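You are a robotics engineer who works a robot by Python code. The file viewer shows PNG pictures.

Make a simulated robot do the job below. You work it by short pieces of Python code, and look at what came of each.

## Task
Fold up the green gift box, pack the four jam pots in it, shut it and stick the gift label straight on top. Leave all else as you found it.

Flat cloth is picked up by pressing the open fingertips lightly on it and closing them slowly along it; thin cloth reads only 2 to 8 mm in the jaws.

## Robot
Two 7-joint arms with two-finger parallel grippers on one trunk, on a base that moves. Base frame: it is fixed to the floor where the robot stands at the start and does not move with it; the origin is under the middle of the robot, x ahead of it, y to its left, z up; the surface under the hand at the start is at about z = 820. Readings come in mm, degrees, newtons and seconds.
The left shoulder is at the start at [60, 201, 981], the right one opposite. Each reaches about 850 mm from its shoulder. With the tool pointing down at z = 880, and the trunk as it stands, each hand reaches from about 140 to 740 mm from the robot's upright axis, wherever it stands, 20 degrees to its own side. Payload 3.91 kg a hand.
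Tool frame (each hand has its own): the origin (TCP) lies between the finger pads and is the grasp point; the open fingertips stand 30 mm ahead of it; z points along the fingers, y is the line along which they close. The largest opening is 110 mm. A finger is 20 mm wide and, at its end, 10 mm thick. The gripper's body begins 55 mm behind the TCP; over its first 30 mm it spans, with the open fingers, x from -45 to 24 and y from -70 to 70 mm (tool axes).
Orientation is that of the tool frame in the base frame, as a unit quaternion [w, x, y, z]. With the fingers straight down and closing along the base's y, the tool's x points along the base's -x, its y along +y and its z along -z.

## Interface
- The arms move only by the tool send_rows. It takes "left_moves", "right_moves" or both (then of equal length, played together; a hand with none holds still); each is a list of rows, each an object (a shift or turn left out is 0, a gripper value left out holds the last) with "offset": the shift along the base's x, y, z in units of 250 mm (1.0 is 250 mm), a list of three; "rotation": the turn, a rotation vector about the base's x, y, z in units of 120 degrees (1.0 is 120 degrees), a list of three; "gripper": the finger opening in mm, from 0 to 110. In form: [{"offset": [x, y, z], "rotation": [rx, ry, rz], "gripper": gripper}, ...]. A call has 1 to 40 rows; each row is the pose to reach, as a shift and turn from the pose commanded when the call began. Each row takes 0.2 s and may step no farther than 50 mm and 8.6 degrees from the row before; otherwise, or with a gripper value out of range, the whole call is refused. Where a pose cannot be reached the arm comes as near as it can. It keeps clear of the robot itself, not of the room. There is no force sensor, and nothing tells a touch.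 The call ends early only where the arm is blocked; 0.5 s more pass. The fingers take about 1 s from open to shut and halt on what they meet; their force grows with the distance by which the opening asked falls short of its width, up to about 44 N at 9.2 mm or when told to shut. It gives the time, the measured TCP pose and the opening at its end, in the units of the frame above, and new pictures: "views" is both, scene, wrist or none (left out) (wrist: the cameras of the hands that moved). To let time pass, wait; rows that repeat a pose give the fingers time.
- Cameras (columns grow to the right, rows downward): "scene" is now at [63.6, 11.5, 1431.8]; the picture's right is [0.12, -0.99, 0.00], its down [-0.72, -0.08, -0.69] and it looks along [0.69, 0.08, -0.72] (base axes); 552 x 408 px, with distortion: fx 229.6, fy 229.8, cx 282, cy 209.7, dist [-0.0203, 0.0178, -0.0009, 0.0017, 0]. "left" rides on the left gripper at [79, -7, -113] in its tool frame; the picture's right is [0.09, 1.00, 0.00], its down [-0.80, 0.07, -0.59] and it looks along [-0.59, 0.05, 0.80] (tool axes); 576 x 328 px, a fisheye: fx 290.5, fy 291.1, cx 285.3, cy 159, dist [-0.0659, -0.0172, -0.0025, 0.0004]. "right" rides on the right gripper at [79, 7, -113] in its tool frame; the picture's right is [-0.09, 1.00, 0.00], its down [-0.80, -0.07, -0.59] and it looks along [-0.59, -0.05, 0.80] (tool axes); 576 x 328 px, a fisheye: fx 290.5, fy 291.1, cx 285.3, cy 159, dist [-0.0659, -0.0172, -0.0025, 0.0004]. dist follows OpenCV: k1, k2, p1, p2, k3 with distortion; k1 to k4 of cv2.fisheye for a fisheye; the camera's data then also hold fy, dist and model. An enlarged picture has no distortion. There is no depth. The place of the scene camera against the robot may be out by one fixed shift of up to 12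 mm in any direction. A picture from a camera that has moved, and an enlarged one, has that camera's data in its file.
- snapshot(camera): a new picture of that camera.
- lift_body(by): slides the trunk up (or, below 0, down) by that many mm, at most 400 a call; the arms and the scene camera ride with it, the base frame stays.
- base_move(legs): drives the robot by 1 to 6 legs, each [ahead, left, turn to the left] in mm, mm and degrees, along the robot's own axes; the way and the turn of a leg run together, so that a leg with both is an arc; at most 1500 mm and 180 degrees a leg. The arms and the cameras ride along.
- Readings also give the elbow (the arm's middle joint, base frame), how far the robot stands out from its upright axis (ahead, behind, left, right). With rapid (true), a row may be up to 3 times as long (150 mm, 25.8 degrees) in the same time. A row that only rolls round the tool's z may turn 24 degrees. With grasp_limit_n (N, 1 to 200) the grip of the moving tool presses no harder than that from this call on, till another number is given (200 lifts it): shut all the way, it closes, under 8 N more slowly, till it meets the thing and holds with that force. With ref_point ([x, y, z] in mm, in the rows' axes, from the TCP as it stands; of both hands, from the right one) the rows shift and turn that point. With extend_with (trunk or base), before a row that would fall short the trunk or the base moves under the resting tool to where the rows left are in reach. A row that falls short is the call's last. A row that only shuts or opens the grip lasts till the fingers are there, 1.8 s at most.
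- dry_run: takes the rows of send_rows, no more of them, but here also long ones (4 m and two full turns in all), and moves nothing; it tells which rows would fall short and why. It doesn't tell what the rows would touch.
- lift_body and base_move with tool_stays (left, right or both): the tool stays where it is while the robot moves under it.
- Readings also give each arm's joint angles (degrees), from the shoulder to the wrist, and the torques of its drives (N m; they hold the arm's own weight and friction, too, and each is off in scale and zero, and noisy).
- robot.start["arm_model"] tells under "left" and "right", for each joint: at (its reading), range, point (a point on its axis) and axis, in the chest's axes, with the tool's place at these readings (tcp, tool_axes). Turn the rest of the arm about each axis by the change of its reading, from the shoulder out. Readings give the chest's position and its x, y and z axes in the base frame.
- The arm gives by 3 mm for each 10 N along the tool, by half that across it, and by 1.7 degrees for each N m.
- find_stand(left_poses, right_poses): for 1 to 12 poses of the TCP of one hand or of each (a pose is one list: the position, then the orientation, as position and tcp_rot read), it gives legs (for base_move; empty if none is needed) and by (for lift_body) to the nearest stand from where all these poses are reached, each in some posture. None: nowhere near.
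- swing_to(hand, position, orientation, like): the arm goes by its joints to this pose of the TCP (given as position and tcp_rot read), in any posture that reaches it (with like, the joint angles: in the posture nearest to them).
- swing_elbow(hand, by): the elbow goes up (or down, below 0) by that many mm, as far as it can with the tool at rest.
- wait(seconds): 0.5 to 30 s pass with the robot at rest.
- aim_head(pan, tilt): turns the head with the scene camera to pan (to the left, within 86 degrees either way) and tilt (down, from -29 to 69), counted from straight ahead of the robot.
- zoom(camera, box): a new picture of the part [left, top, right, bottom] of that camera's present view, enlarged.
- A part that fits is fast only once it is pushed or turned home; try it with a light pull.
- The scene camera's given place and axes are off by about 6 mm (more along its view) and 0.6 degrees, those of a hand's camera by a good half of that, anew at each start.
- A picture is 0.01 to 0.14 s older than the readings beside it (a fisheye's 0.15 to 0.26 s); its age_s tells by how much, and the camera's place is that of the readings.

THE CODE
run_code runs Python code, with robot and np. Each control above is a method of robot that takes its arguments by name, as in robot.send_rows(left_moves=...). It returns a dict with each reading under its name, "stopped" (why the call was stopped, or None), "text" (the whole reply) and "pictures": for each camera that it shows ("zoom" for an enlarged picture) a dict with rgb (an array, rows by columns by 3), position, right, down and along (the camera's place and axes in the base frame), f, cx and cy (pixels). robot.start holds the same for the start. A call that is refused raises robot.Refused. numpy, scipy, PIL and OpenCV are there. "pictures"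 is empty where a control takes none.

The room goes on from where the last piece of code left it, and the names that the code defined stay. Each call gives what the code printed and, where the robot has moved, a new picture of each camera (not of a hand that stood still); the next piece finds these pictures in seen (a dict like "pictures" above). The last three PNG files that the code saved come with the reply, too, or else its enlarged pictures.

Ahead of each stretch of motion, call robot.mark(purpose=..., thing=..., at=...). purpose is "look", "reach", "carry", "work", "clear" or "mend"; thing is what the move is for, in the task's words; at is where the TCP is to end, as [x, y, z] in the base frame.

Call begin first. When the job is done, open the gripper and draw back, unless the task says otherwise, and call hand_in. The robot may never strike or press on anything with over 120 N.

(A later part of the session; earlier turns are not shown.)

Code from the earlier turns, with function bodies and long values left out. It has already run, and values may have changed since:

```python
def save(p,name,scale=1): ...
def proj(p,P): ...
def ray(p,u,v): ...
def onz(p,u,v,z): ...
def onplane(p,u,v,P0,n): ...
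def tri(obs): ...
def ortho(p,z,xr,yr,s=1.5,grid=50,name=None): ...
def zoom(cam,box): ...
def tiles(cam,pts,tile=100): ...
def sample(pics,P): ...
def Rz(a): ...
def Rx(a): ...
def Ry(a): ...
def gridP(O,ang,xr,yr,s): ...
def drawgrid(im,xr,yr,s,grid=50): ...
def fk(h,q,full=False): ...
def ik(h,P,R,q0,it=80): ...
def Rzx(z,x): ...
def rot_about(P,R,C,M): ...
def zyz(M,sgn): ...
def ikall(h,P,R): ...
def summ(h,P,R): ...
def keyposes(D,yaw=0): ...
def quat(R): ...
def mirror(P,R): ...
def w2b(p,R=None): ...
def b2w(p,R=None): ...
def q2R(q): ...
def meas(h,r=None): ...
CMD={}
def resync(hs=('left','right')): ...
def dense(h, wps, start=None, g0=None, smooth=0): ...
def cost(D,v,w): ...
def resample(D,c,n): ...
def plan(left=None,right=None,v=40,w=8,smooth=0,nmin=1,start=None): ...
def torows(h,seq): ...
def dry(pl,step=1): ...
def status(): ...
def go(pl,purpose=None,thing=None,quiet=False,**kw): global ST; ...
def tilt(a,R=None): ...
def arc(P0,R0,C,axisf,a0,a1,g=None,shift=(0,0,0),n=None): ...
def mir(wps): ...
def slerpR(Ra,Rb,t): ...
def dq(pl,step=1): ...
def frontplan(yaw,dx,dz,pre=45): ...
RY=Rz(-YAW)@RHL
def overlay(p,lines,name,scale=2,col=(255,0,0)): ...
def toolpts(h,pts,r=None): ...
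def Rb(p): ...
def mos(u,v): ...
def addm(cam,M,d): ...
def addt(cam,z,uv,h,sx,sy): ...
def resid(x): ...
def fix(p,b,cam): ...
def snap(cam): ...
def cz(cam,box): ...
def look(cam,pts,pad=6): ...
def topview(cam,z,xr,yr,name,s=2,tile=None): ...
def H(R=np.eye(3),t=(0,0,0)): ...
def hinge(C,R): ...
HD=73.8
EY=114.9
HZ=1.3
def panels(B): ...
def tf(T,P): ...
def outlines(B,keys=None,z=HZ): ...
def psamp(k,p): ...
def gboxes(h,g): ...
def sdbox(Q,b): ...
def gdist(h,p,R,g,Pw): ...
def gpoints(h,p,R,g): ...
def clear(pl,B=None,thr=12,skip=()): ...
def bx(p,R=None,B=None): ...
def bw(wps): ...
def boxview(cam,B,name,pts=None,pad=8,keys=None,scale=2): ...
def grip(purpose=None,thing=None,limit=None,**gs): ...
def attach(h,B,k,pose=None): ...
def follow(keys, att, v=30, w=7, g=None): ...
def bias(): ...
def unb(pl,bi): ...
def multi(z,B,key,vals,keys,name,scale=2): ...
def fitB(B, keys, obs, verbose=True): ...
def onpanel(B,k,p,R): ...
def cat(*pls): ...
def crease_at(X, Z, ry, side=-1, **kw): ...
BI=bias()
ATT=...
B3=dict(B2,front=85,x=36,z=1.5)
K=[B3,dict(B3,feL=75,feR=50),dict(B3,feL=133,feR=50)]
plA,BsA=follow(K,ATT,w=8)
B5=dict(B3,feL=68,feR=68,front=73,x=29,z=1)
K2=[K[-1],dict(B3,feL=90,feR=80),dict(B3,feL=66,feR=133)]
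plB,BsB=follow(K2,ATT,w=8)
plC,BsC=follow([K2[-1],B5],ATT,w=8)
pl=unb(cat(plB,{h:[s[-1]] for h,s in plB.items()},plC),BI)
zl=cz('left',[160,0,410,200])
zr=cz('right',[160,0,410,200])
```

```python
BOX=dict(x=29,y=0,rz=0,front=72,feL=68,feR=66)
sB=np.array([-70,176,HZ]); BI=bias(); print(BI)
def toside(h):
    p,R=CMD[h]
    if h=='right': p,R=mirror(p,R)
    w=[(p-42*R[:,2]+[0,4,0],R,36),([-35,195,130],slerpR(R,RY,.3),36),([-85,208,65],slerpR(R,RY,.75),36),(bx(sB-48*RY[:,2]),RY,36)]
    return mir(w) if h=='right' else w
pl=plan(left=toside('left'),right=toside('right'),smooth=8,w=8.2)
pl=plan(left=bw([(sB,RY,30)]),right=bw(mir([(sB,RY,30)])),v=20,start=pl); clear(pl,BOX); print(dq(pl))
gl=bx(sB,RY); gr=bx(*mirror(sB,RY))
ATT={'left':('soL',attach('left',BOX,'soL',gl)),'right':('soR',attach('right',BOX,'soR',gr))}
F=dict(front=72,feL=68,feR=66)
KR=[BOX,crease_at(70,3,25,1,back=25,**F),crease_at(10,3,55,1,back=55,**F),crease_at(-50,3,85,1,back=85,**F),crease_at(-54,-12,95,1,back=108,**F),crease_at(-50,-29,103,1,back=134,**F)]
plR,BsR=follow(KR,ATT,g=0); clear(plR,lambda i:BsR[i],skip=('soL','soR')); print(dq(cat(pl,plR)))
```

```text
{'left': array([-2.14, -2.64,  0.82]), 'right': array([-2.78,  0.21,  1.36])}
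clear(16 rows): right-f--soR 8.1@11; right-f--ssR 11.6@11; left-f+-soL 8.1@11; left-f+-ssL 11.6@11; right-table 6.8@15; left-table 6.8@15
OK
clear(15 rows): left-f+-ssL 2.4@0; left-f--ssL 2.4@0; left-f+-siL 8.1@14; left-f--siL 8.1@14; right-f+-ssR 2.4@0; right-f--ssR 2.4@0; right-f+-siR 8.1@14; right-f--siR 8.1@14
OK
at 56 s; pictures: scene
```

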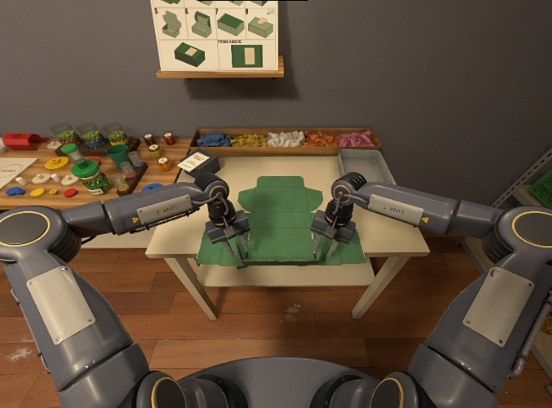

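```python
def toside(h):
    p,R=CMD[h]
    if h=='right': p,R=mirror(p,R)
    w=[(p-42*R[:,2]+[0,4,0],R,36),([-35,195,130],slerpR(R,RY,.3),36),([-92,211,62],slerpR(R,RY,.78),36),(bx(sB-54*RY[:,2]),RY,36)]
    return mir(w) if h=='right' else w
pl=plan(left=toside('left'),right=toside('right'),smooth=8,w=8.2)
bl=np.array([1.8,2.3,-.6]); br=np.array([2.2,.5,-.6])
pl=plan(left=[(gl[0]+bl,gl[1],30)],right=[(gr[0]+br,gr[1],30)],v=20,start=pl); clear(pl,BOX)
go(pl,'reach','side walls of the green gift box')
boxview('scene',BOX,'a.png',pts=[[-100,-280,0],[-100,280,0],[200,0,100]]);
```

```text
clear(16 rows): right-table 4.6@15; left-table 5.0@15
t 59.6 chest [-65.5, -193.2, 1039.1]
left W [-42.6 175.7   0. ] err [-3.4 -2.6 -0.7] roterr [-0.2  0.3  0.1] open 30.1 q [74, 81, 36, 125, 108, 48, -138] tq [-3.17, -10.69, 3.58, 4.31, -0.96, 0.5, 0.05]
right W [ -39.7 -175.4    1.8] err [-0.9  0.1  1.1] roterr [ 0.1 -0.  -0.2] open 30.4 q [76, 83, 38, 125, 107, 45, -139] tq [-1.86, -11.34, 4.5, 3.76, -0.51, 0.71, -0.05]
at 60 s; pictures: scene, right, left, a.png
```

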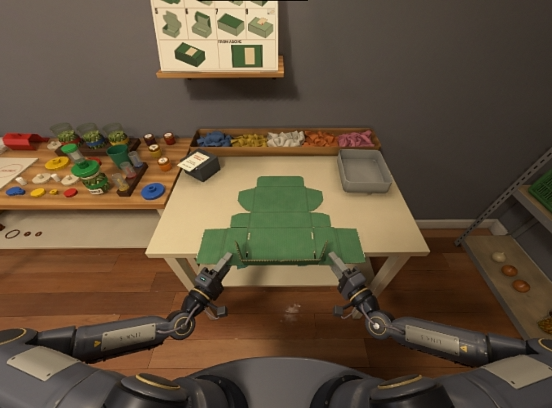

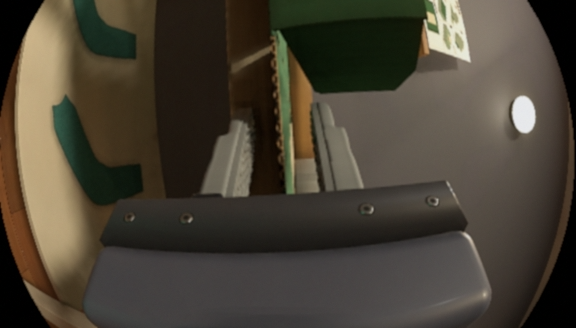

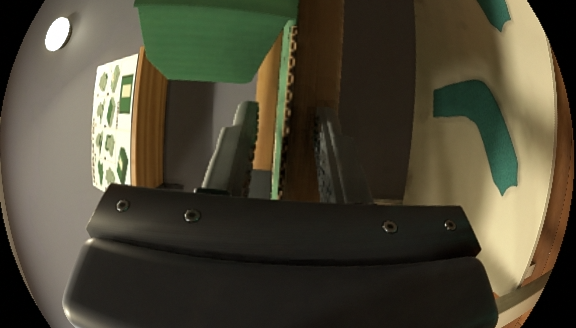

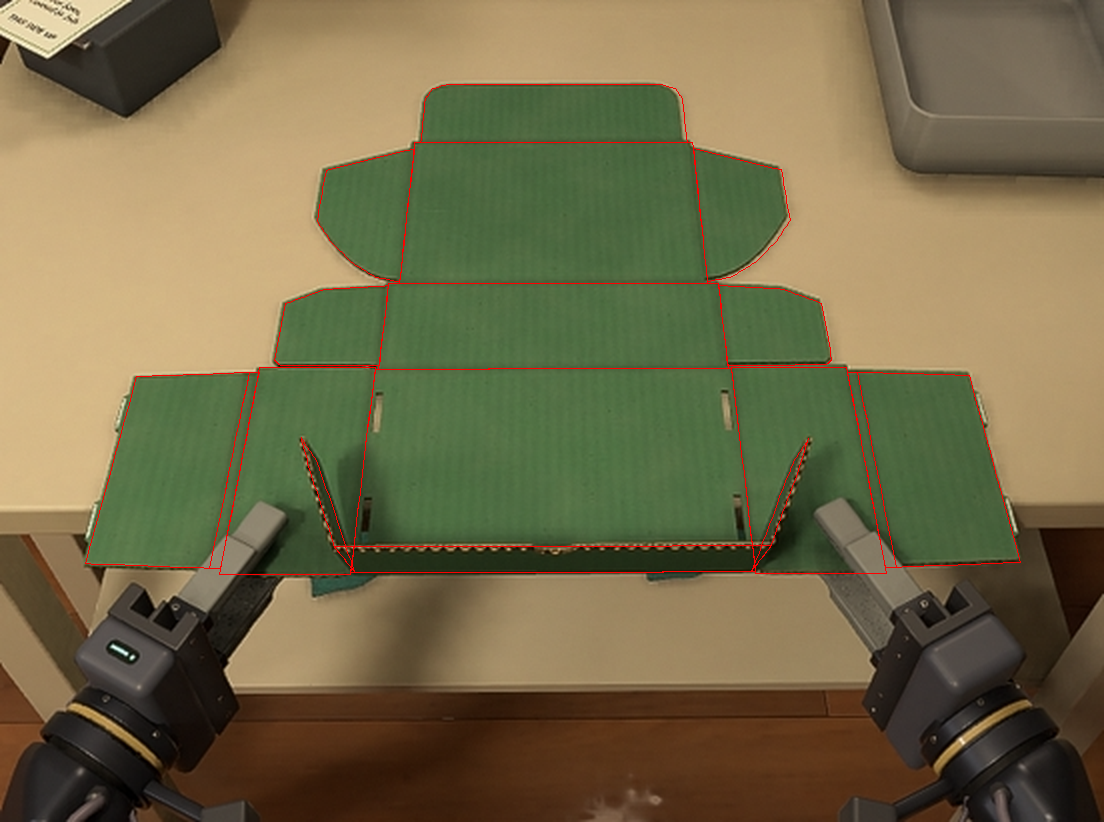

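```python
grip('work','back wall of the green gift box',limit=24,left=0,right=0)
BI=bias()
def mp(h,z=None):
    p=meas(h)[0].copy()
    if z is not None: p[2]=z
    return p,CMD[h][1]
ATT={'left':('soL',attach('left',BOX,'soL',mp('left',HZ))),'right':('soR',attach('right',BOX,'soR',mp('right',HZ)))}
plR,BsR=follow(KR[:4],ATT,g=0); plR=unb(plR,BI); d=dq(plR); print(d)
if d=='OK':
    go(plR,'work','back wall of the green gift box')
    boxview('scene',BsR[-1],'a.png',pts=[[-100,-280,0],[-100,280,0],[300,0,0],[-50,280,160],[-50,-280,160]]);
```

```text
t 62.0 chest [-65.6, -193.4, 1039.1]
left W [-41.4 176.1   2.3] err [-2.2 -2.2  1.6] roterr [ 0.  -0.1  0. ] open 2.5 q [73, 81, 36, 125, 108, 48, -138] tq [-3.25, -10.59, 2.79, 4.1, -0.62, 0.09, 0.09]
right W [ -40.6 -175.9    0. ] err [-1.8 -0.4 -0.7] roterr [-0.1 -0.1 -0.3] open 2.3 q [76, 83, 38, 125, 107, 45, -139] tq [-3.59, -10.37, 4.69, 4.62, -0.77, 0.44, -0.01]
OK
t 65.1 chest [-64.8, -193.8, 1039.2]
left W [-62.8 175.  146.1] err [-2.4 -3.3  1.1] roterr [ 0.2 -0.1  0.3] open 2.4 q [55, 32, 66, 112, 151, -51, -68] tq [-4.05, -11.06, 4.03, -2.86, 1.02, 0.11, 0.06]
right W [ -62.2 -177.   148.6] err [-1.5 -1.5  2. ] roterr [-0.5 -0.2 -0.1] open 2.5 q [56, 32, 67, 112, 151, -52, -69] tq [-3.45, -11.48, 4.79, -2.79, 0.71, 0.06, -0.04]
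at 65 s; pictures: scene, right, left, a.png
```

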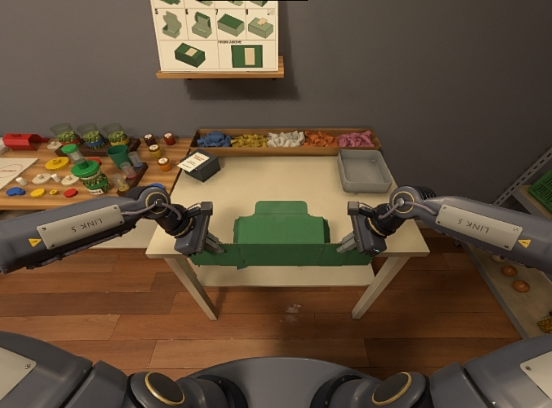

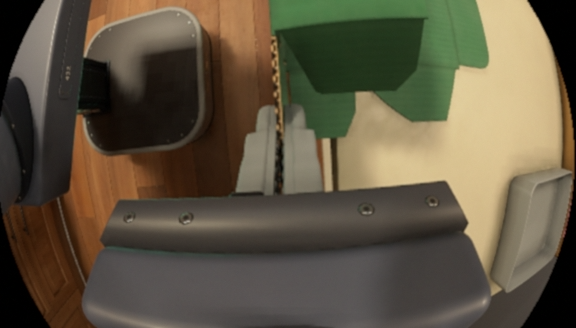

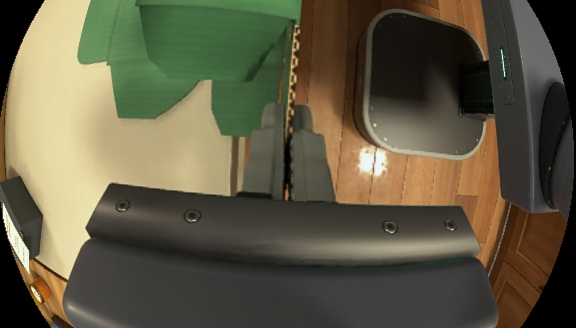

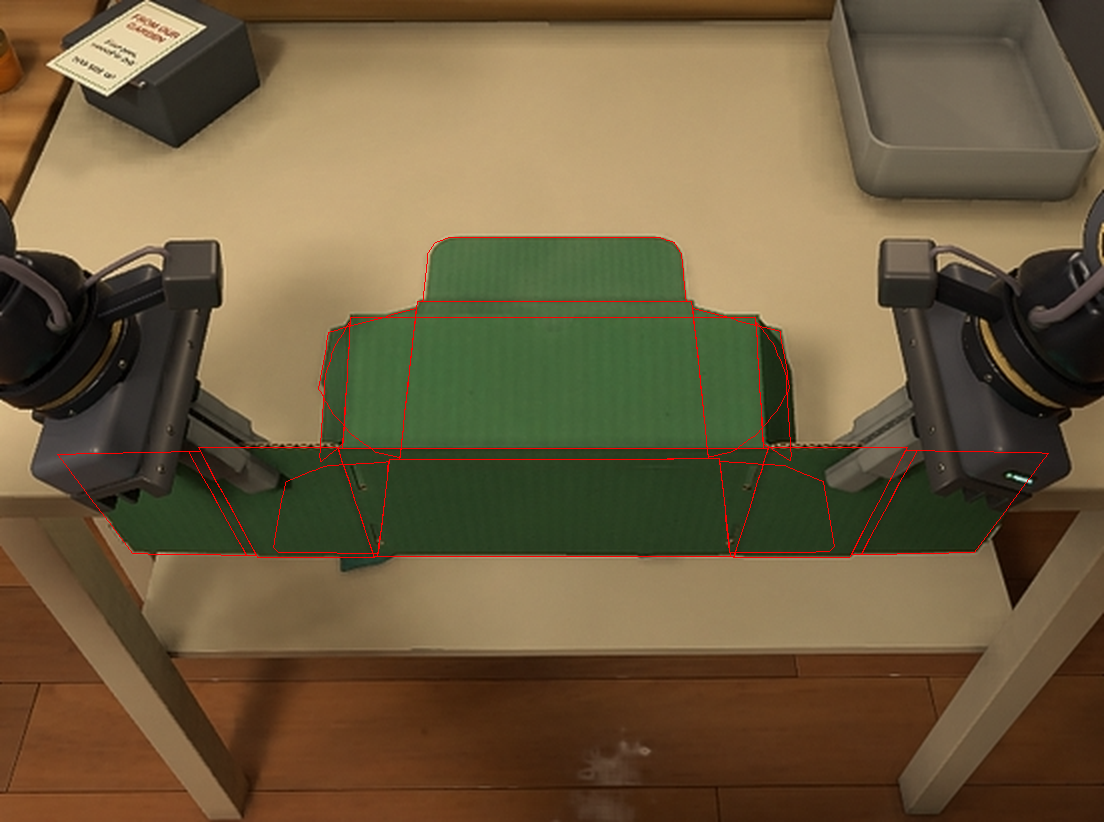

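```python
KR[5]=crease_at(-50,-29,104.5,1,back=136,**F)
plR,BsR=follow(KR[3:],ATT,g=0,v=14,w=4); plR=unb(plR,BI); d=dq(plR); print(d)
if d=='OK':
    go(plR,'work','back wall of the green gift box')
    ST=robot.wait(seconds=6); status()
    boxview('scene',BsR[-1],'a.png',pts=[[-100,-280,0],[-100,280,0],[300,0,100],[-50,280,160],[-50,-280,160]]);
    zl=cz('left',[60,0,330,200]); multi(zl,BsR[-1],['back'],[136],['back','lid','reL','dfL','soL','tuck'],'b.png',2)
```

```text
OK
t 66.6 chest [-64.7, -191.8, 1041.7]
left W [-15.1 175.9 110.4] err [-3.4 -2.4  1.4] roterr [ 0.3  0.5 -0. ] open 1.9 q [40, 50, 57, 90, 149, -74, -62] tq [-4.5, -14.22, 3.95, -2.44, 0.28, 0.12, -0.04]
right W [ -14.2 -176.1  110.4] err [-1.9 -0.6 -0.1] roterr [-0.3  0.2  0.2] open 2.4 q [41, 50, 57, 89, 149, -74, -63] tq [-4.24, -14.74, 5.56, -2.79, 0.27, 0.12, -0.16]
left W [-15.1 175.8 110.1] err [-3.4 -2.5  1.1] roterr [ 0.3  0.5 -0. ] open 1.9 q [40, 50, 57, 90, 149, -74, -62] tq [-4.74, -13.94, 3.76, -2.75, 0.27, 0.09, -0.02]
right W [ -14.4 -176.2  109.9] err [-2.1 -0.7 -0.6] roterr [-0.3  0.1  0.1] open 2.4 q [41, 50, 57, 90, 148, -74, -63] tq [-4.44, -14.85, 5.02, -3.28, 0.08, 0.14, -0.07]
at 73 s; pictures: scene, right, left, a.png, b.png
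```

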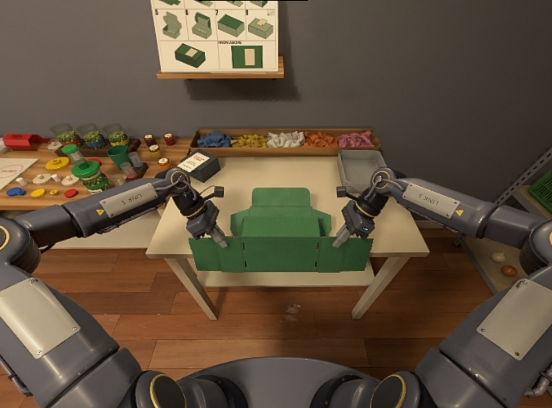

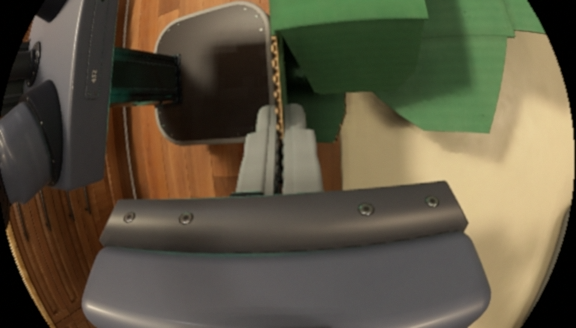

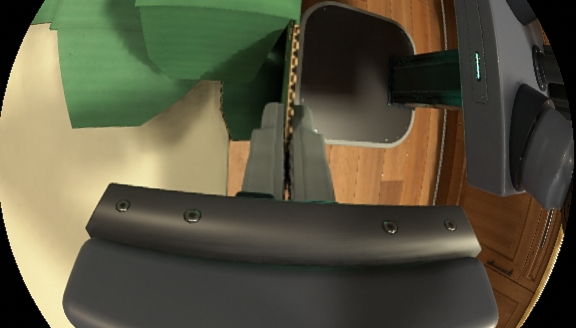

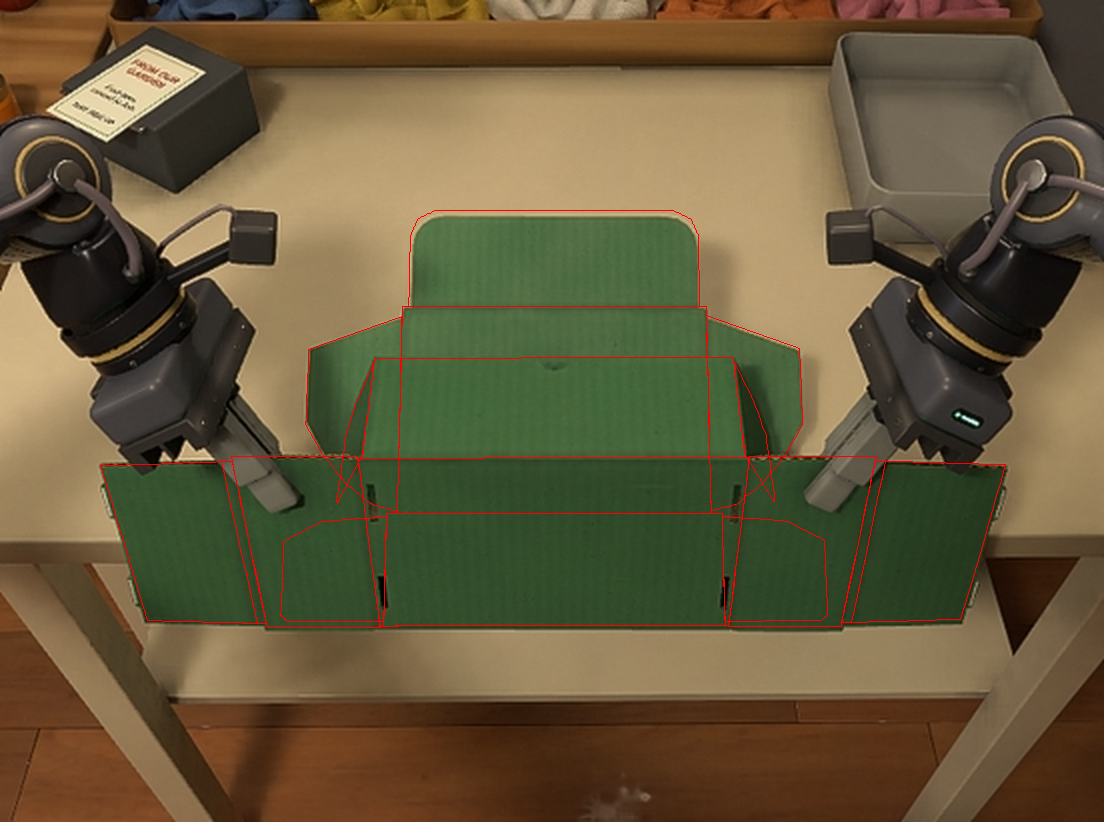

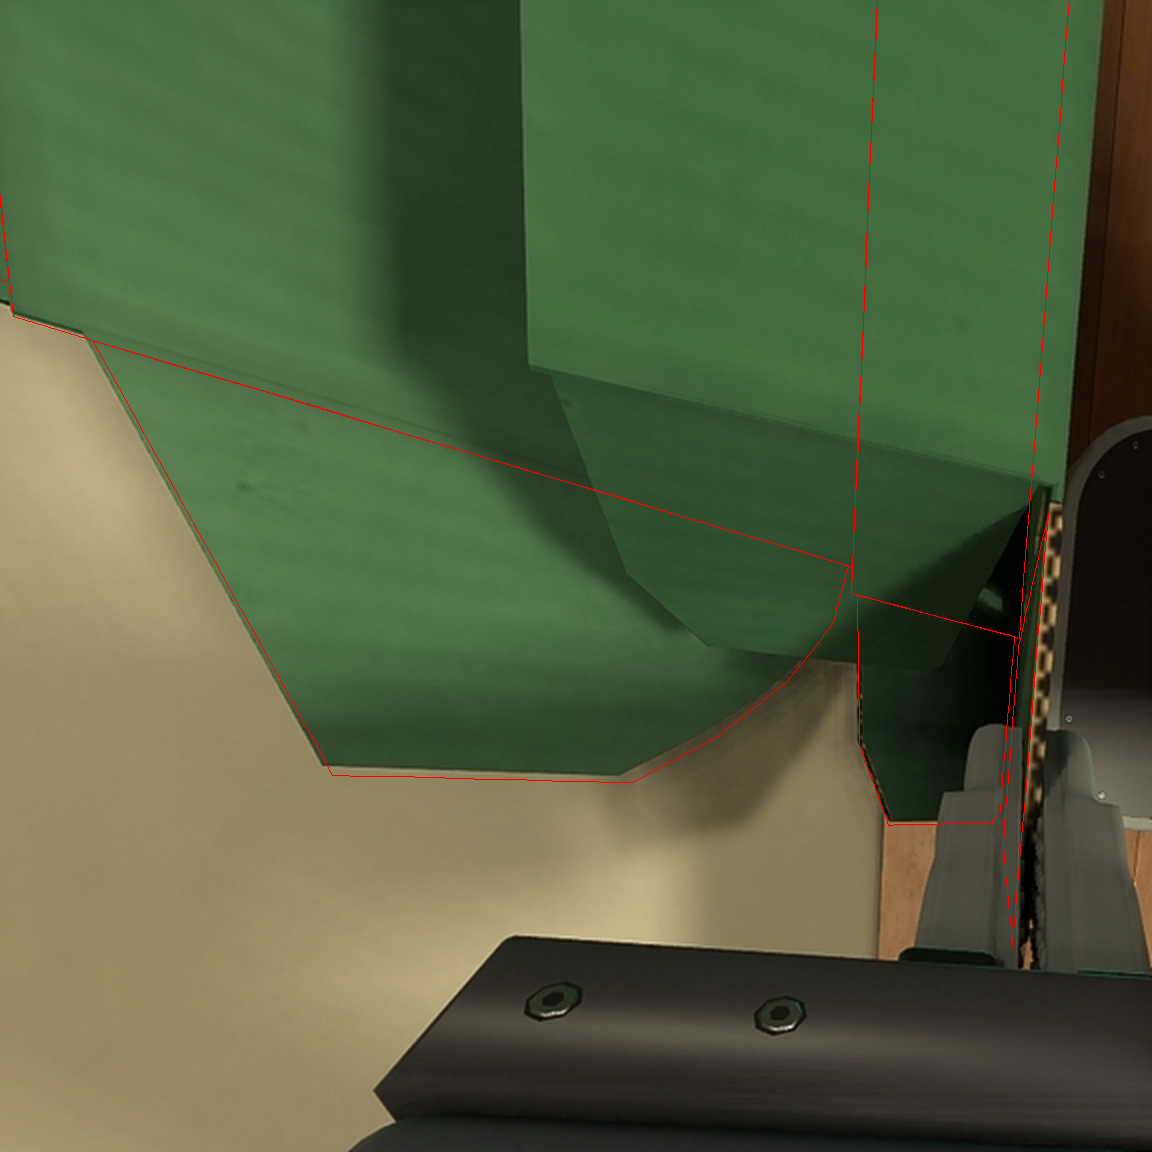

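```python
K6=crease_at(-50,-29,110,1,back=141.5,**F)
plR,BsR=follow([KR[5],K6],ATT,g=0,v=8,w=2.5); plR=unb(plR,BI)
go(plR,'work','back wall of the green gift box')
zl=cz('left',[60,0,330,200]); multi(zl,K6,['back'],[141.5],['back','lid','reL','dfL','soL','tuck'],'b.png',2)
```

```text
t 73.5 chest [-66.1, -192.0, 1041.7]
left W [ -2.5 176.5 109.7] err [-4.  -1.8  4.8] roterr [ 0.4  0.9 -0.2] open 1.9 q [38, 56, 58, 82, 147, -82, -60] tq [-5.8, -12.33, 2.94, -1.32, -0.71, 0.74, -0.17]
right W [  -2.  -176.7  109.4] err [-2.9 -1.2  2.9] roterr [-0.2  0.7  0.5] open 2.6 q [38, 56, 58, 82, 147, -83, -60] tq [-3.86, -13.2, 3.69, -2.97, -0.98, 0.94, -0.22]
at 74 s; pictures: scene, right, left, b.png
```

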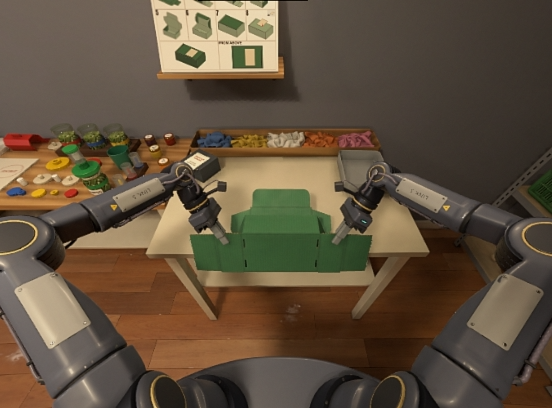

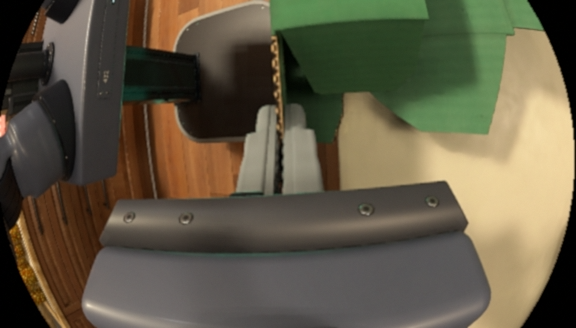

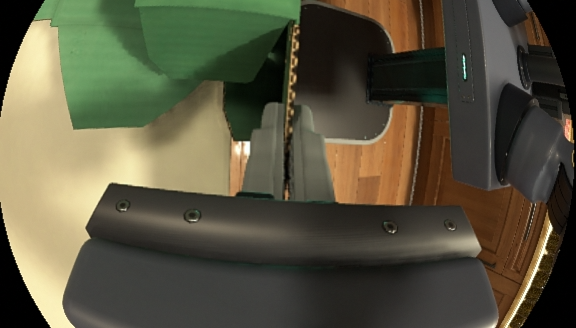

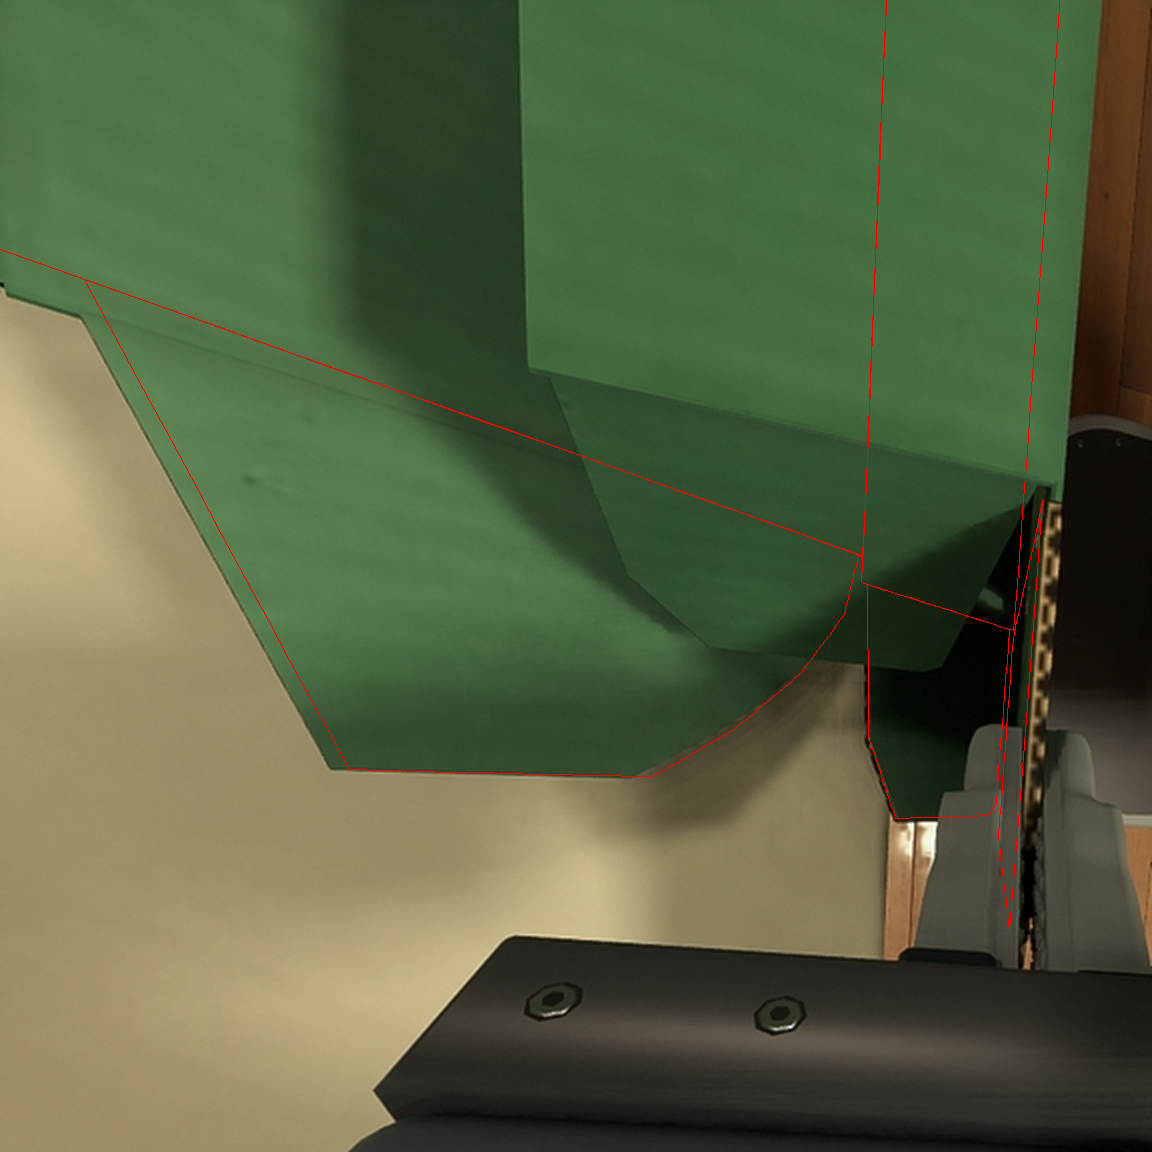

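```python
BOX=dict(x=29,y=0,rz=0,front=72,feL=68,feR=66,back=64)
KB=[K6,crease_at(-54,-12,93,1,back=106,**F),crease_at(-45,5,80,1,back=80,**F),crease_at(10,8,55,1,back=64,**F),crease_at(70,8,25,1,back=64,**F),dict(BOX,z=0.5)]
plR,BsR=follow(KB,ATT,g=0); clear(plR,lambda i:BsR[i],skip=('soL','soR','ssL','ssR','siL','siR')); plR=unb(plR,BI); d=dq(plR); print(d)
if d=='OK':
    go(plR,'work','back wall of the green gift box')
    z=look('scene',[[-100,-280,0],[-100,280,0],[250,0,280]]); multi(z,BOX,['back'],[55,64,72],None,'a.png')
    zr=cz('right',[250,0,576,200]); multi(zr,BOX,['back'],[55,64,72],['back','lid','reR','dfR','tuck'],'b.png',2)
```

```text
clear(16 rows): left-table 7.2@15; right-table 6.4@15
OK
t 77.5 chest [-62.7, -192.9, 1041.1]
left W [-42.8 175.    2.7] err [-3.6 -3.3  2.5] roterr [ 0.   0.1 -0.2] open 1.9 q [44, 70, 8, 125, 116, 79, -124] tq [-5.52, -12.5, 2.84, 3.83, -1.3, 0.38, 0.03]
right W [ -41.  -175.8    1.4] err [-2.2 -0.3 -1.1] roterr [-0.3  0.   0.2] open 2.5 q [46, 69, 10, 124, 115, 77, -124] tq [-4.0, -12.51, 3.86, 2.15, -0.71, 1.15, -0.09]
at 77 s; pictures: scene, right, left, a.png, b.png
```

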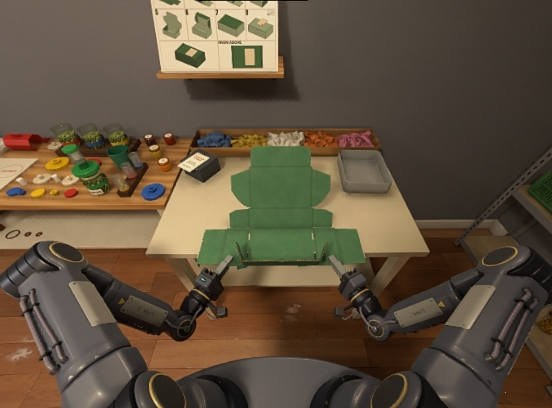

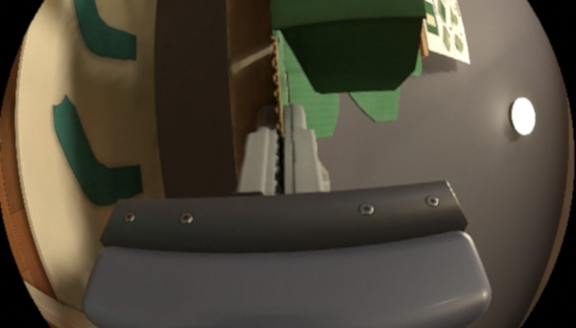

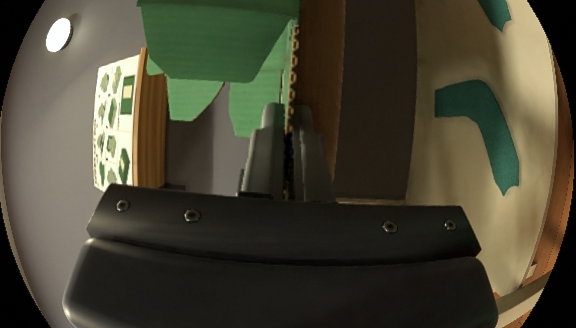

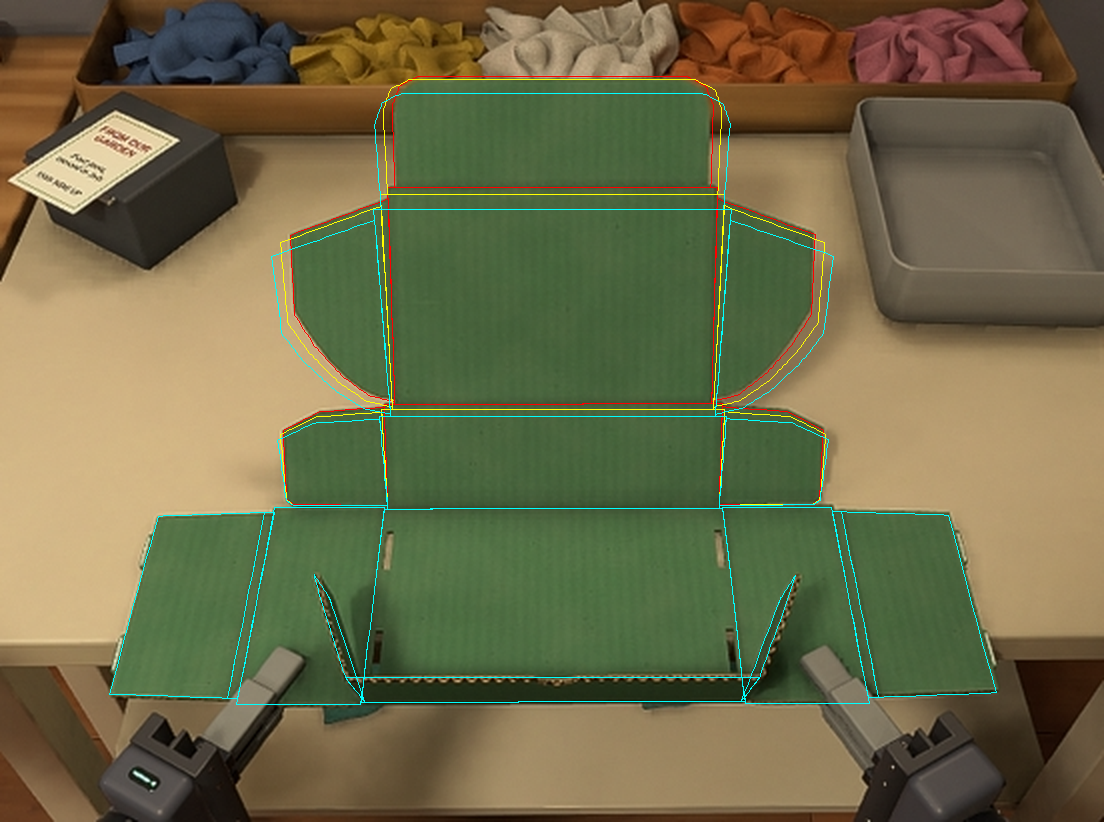

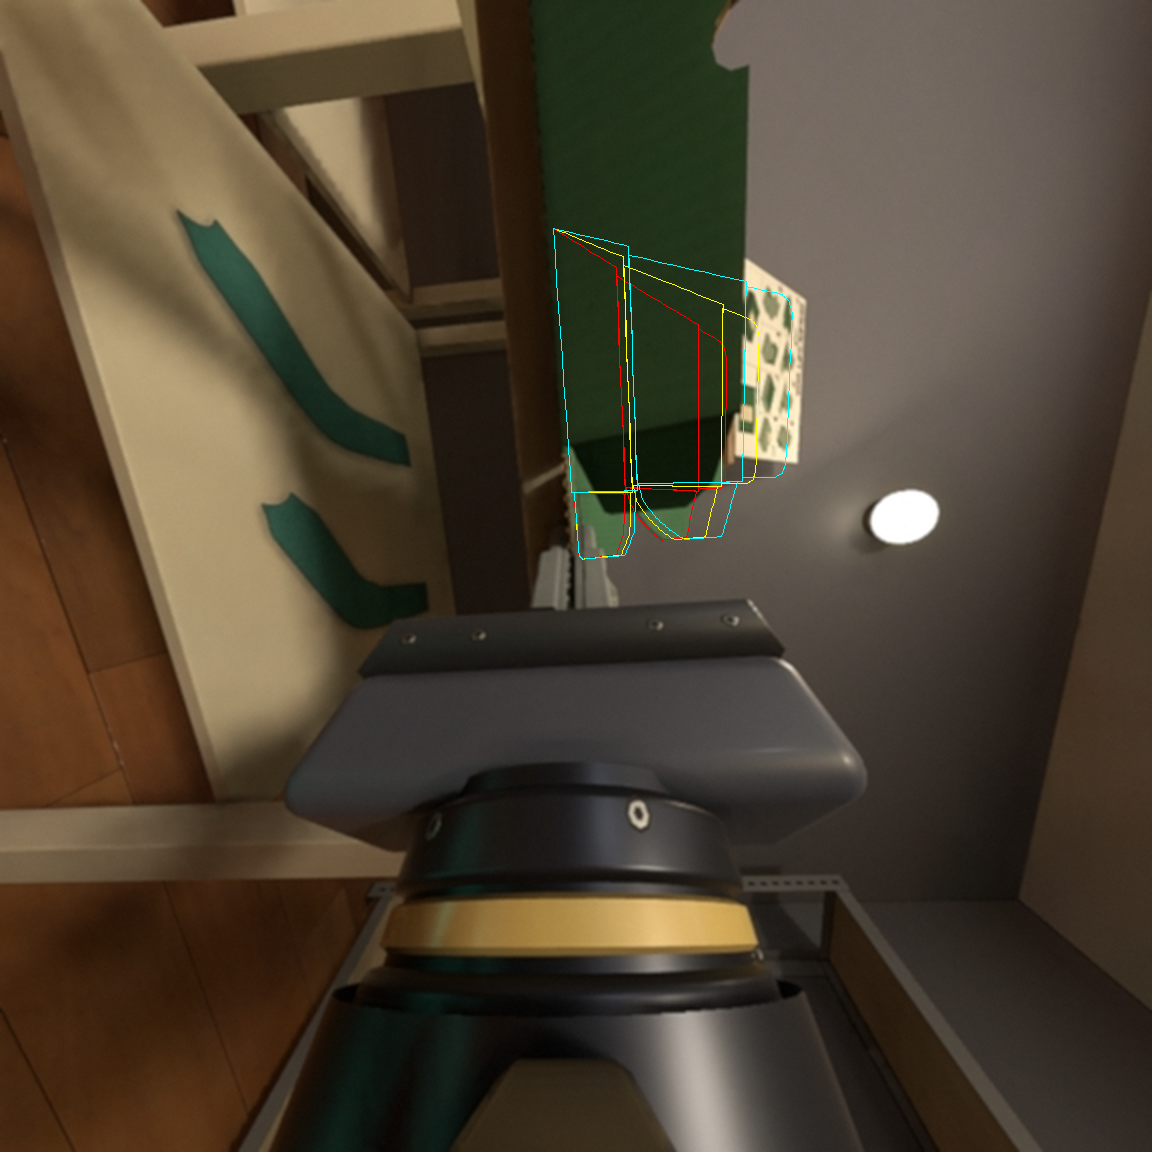

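```python
BOX=dict(x=29,y=0,rz=0,front=72,feL=68,feR=66,back=56,lid=-2)
BXn=dict(BOX,x=9,z=0.3)
plS,_=follow([dict(BOX,z=0.5),BXn],ATT,g=0,v=12); plS=unb(plS,BI)
PH=56
RE=Rzx([-np.cos(np.radians(PH)),-np.sin(np.radians(PH)),0],[-np.sin(np.radians(PH)),np.cos(np.radians(PH)),0])
pE=np.array([HD+58,EY+67,HZ])
def reargo(h,B,p,R):
    # from the side-wall pinch (p,R in left-hand terms) to the rear ear
    Bm=dict(B,y=B['y'] if h=='left' else -B['y'],rz=B['rz'] if h=='left' else -B['rz'])
    ge=onpanel(Bm,'reL',pE,RE)
    Rm=Rzx([.25,-.5,-.8],[-1,-.1,0])
    w=[(p-46*R[:,2],R,36),(p-50*R[:,2]+[5,8,50],slerpR(R,Rm,.25),36),([10,225,120],Rm,36),(ge[0]-55*ge[1][:,2]+[-12,0,8],slerpR(Rm,ge[1],.92),40),(ge[0]-32*ge[1][:,2],ge[1],40),(ge[0],ge[1],34)]
    return (mir(w) if h=='right' else w)
st={h:[(s[-1][0],s[-1][1],36 if h=='left' else 0)] for h,s in plS.items()}
plG=plan(left=reargo('left',BXn,*plS['left'][-1][:2]),smooth=6,w=8.2,start=st); clear({'left':plG['left']},BXn,skip=('soL','ssL','siL')); print(dq(cat(plS,plG)))
ge=onpanel(BXn,'reL',pE,RE)
AE={'left':('reL',attach('left',BXn,'reL',ge))}
KE=[BXn,dict(BXn,reL=60,back=62),dict(BXn,reL=133,back=62),dict(BXn,reL=68,back=57)]
plE,BsE=follow(KE,AE,g=0,w=8); clear(plE,lambda i:BsE[i],skip=('reL',)); print(dq(cat(plS,plG,plE)))
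```

```text
clear(22 rows): all > 12
OK
clear(25 rows): all > 12
OK
at 77 s; pictures: scene
```

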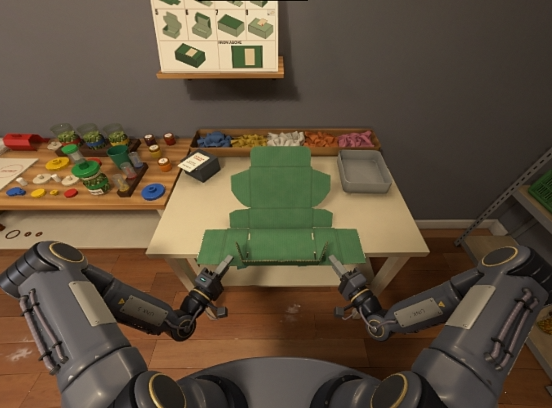

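```python
go(plS,'carry','green gift box',quiet=True)
grip('reach','left rear ear of the green gift box',left=36)
plG=plan(left=[(w[0]-np.array([-2,-2,1.]) if i>2 else w[0],)+tuple(w[1:]) for i,w in enumerate(reargo('left',BXn,*CMD['left']))],smooth=6,w=8.2); clear(plG,BXn)
go(plG,'reach','left rear ear of the green gift box')
z=look('scene',[[-100,-280,0],[-100,280,0],[250,0,280]]); multi(z,BXn,['back'],[56],None,'a.png')
zl=cz('left',[160,0,410,200]); multi(zl,BXn,['back'],[52,56,60],['back','reL','base'],'b.png',2)
```

```text
t 79.0 chest [-64.9, -191.8, 1042.8]
left W [-63.1 174.8   0.2] err [-3.9 -3.5  0.2] roterr [-0.3  0.5  0. ] open 36.1 q [46, 71, 7, 127, 114, 81, -126] tq [-4.32, -12.29, 2.22, 3.38, -0.89, 0.63, 0.01]
right W [ -60.  -176.5    2.9] err [-1.2 -1.   0.6] roterr [-0.1  0.1  0. ] open 2.5 q [48, 70, 9, 127, 113, 79, -127] tq [-3.63, -12.8, 3.13, 2.44, -0.73, 1.05, -0.08]
clear(21 rows): left-f+-soL 4.6@1; left-f+-ssL 6.4@1; left-f+-siL 6.6@1
t 83.8 chest [-64.7, -192.6, 1042.1]
left W [114.8 181.2  47.1] err [-2.4 -2.7 -1.6] roterr [0.1 0.3 0.3] open 34.4 q [17, 76, 4, 34, 28, 101, -84] tq [-8.0, -20.37, 1.6, -4.8, 1.2, 0.29, 0.08]
right W [ -62.1 -177.3    3. ] err [-3.3 -1.8  0.7] roterr [-0.1  0.1 -0.1] open 2.5 q [48, 70, 9, 127, 113, 79, -127] tq [-3.65, -12.47, 3.25, 2.38, -0.76, 0.98, -0.04]
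at 84 s; pictures: scene, right, left, a.png, b.png
```

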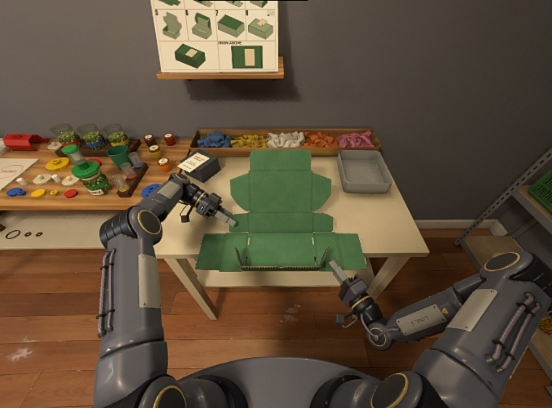

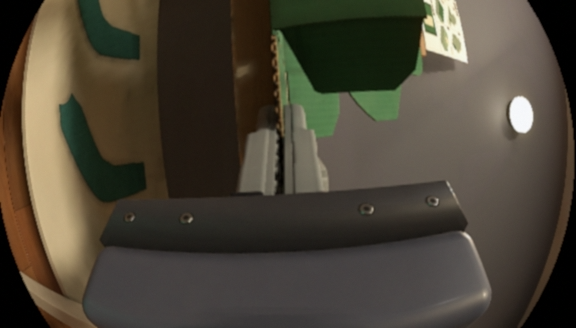

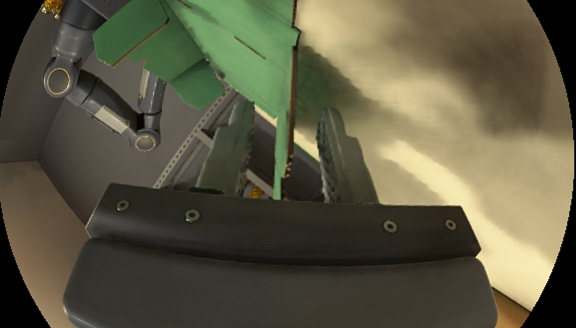

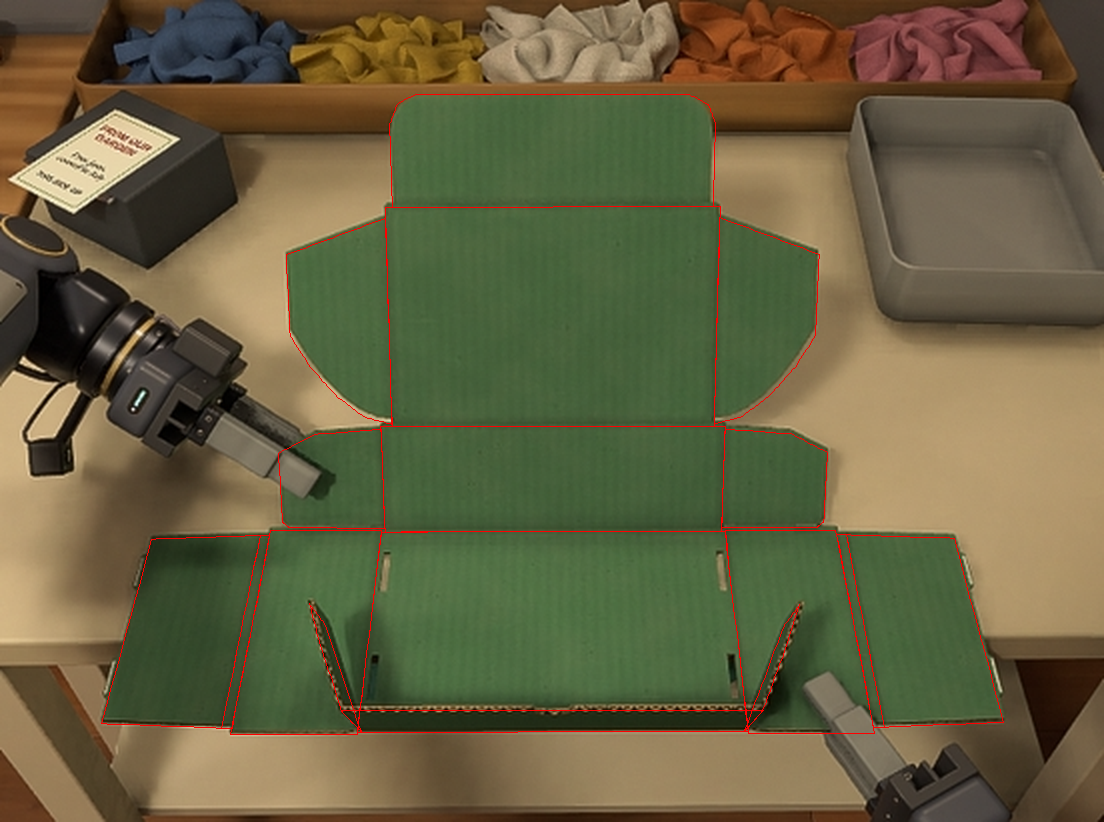

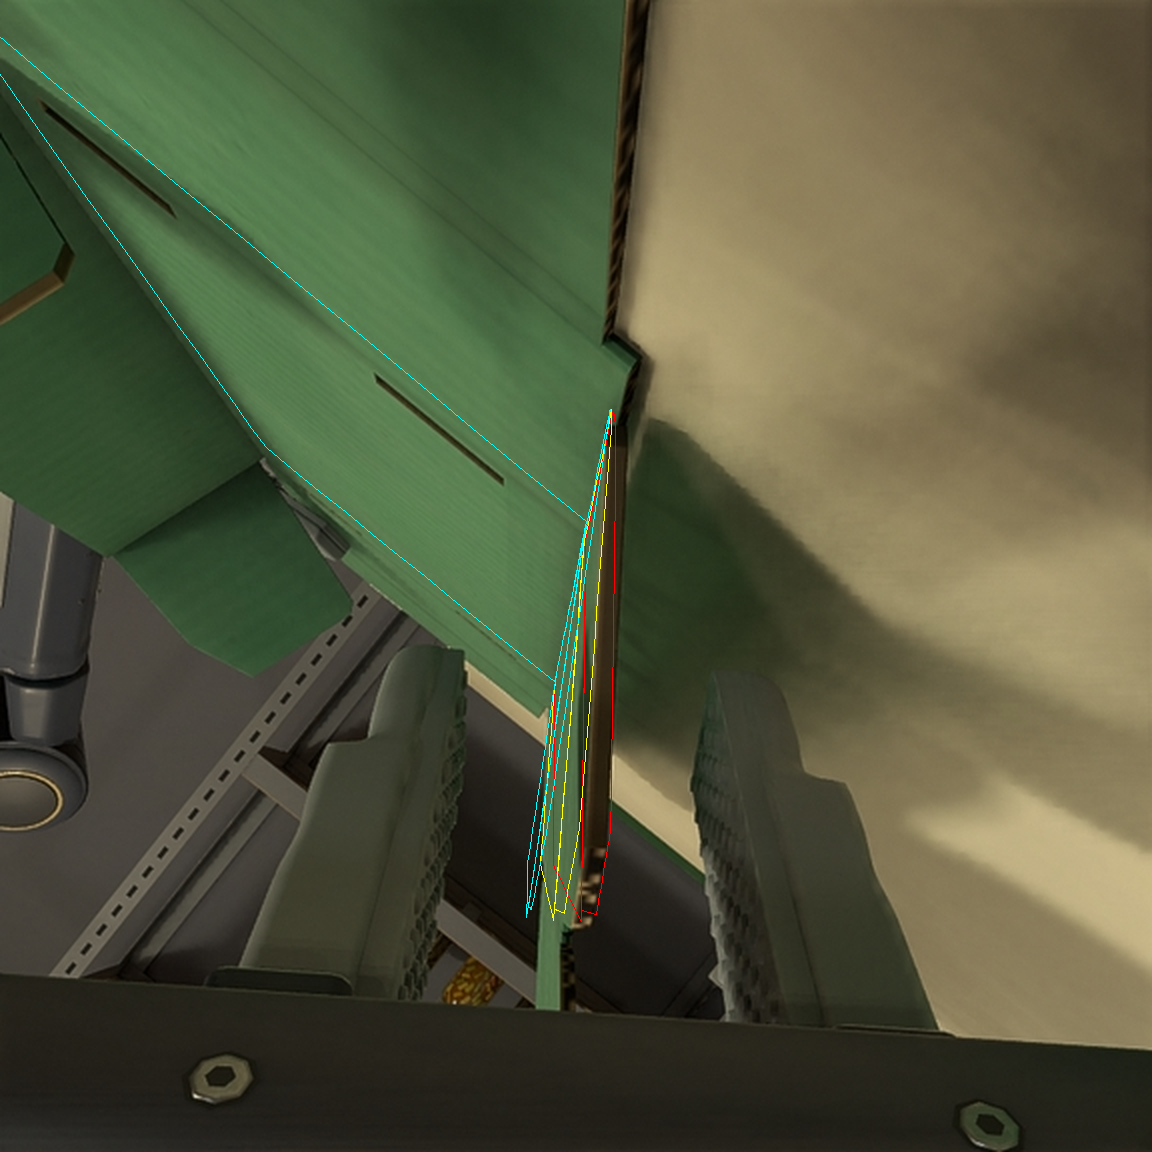

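```python
BXn=dict(BXn,x=10,back=55.5,z=0)
grip('work','left rear ear of the green gift box',limit=14,left=0)
BI=bias()
AE={'left':('reL',attach('left',BXn,'reL',mp('left')))}
KE=[BXn,dict(BXn,reL=60,back=61,z=1),dict(BXn,reL=132,back=61,z=1)]
plE,BsE=follow(KE,AE,g=0,w=8); plE=unb(plE,BI); d=dq(plE); print(d)
if d=='OK':
    go(plE,'work','left rear ear of the green gift box')
    ST=robot.wait(seconds=3)
    z=look('scene',[[-100,-280,0],[-100,280,0],[250,0,280]]); multi(z,KE[-1],['back'],[61],None,'a.png')
```

```text
t 86.4 chest [-64.7, -192.6, 1042.1]
left W [115.7 181.9  48. ] err [-1.5 -2.  -0.7] roterr [0.  0.3 0.3] open 2.1 q [17, 76, 5, 34, 28, 100, -84] tq [-8.25, -20.55, 1.73, -4.59, 1.2, 0.35, 0.01]
right W [ -62.  -177.3    2.9] err [-3.2 -1.8  0.6] roterr [-0.1  0.1 -0.1] open 2.5 q [48, 70, 9, 127, 113, 79, -127] tq [-3.72, -12.57, 3.29, 2.22, -0.69, 1.06, -0.07]
OK
t 90.9 chest [-65.2, -195.4, 1042.2]
left W [66.4 68.3 78.8] err [-2.9 -3.7  2.3] roterr [0.2 0.1 0.2] open 2.4 q [-66, 91, -78, 80, 30, 57, 40] tq [-4.87, -16.5, -5.08, -2.28, -1.01, -0.39, -0.1]
right W [ -60.6 -177.4    3.2] err [-1.8 -1.9  0.9] roterr [-0.2  0.1 -0.5] open 2.5 q [48, 70, 9, 127, 114, 79, -128] tq [-4.44, -12.86, 3.15, 2.65, -1.11, 0.8, -0.02]
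at 94 s; pictures: scene, left, a.png
```

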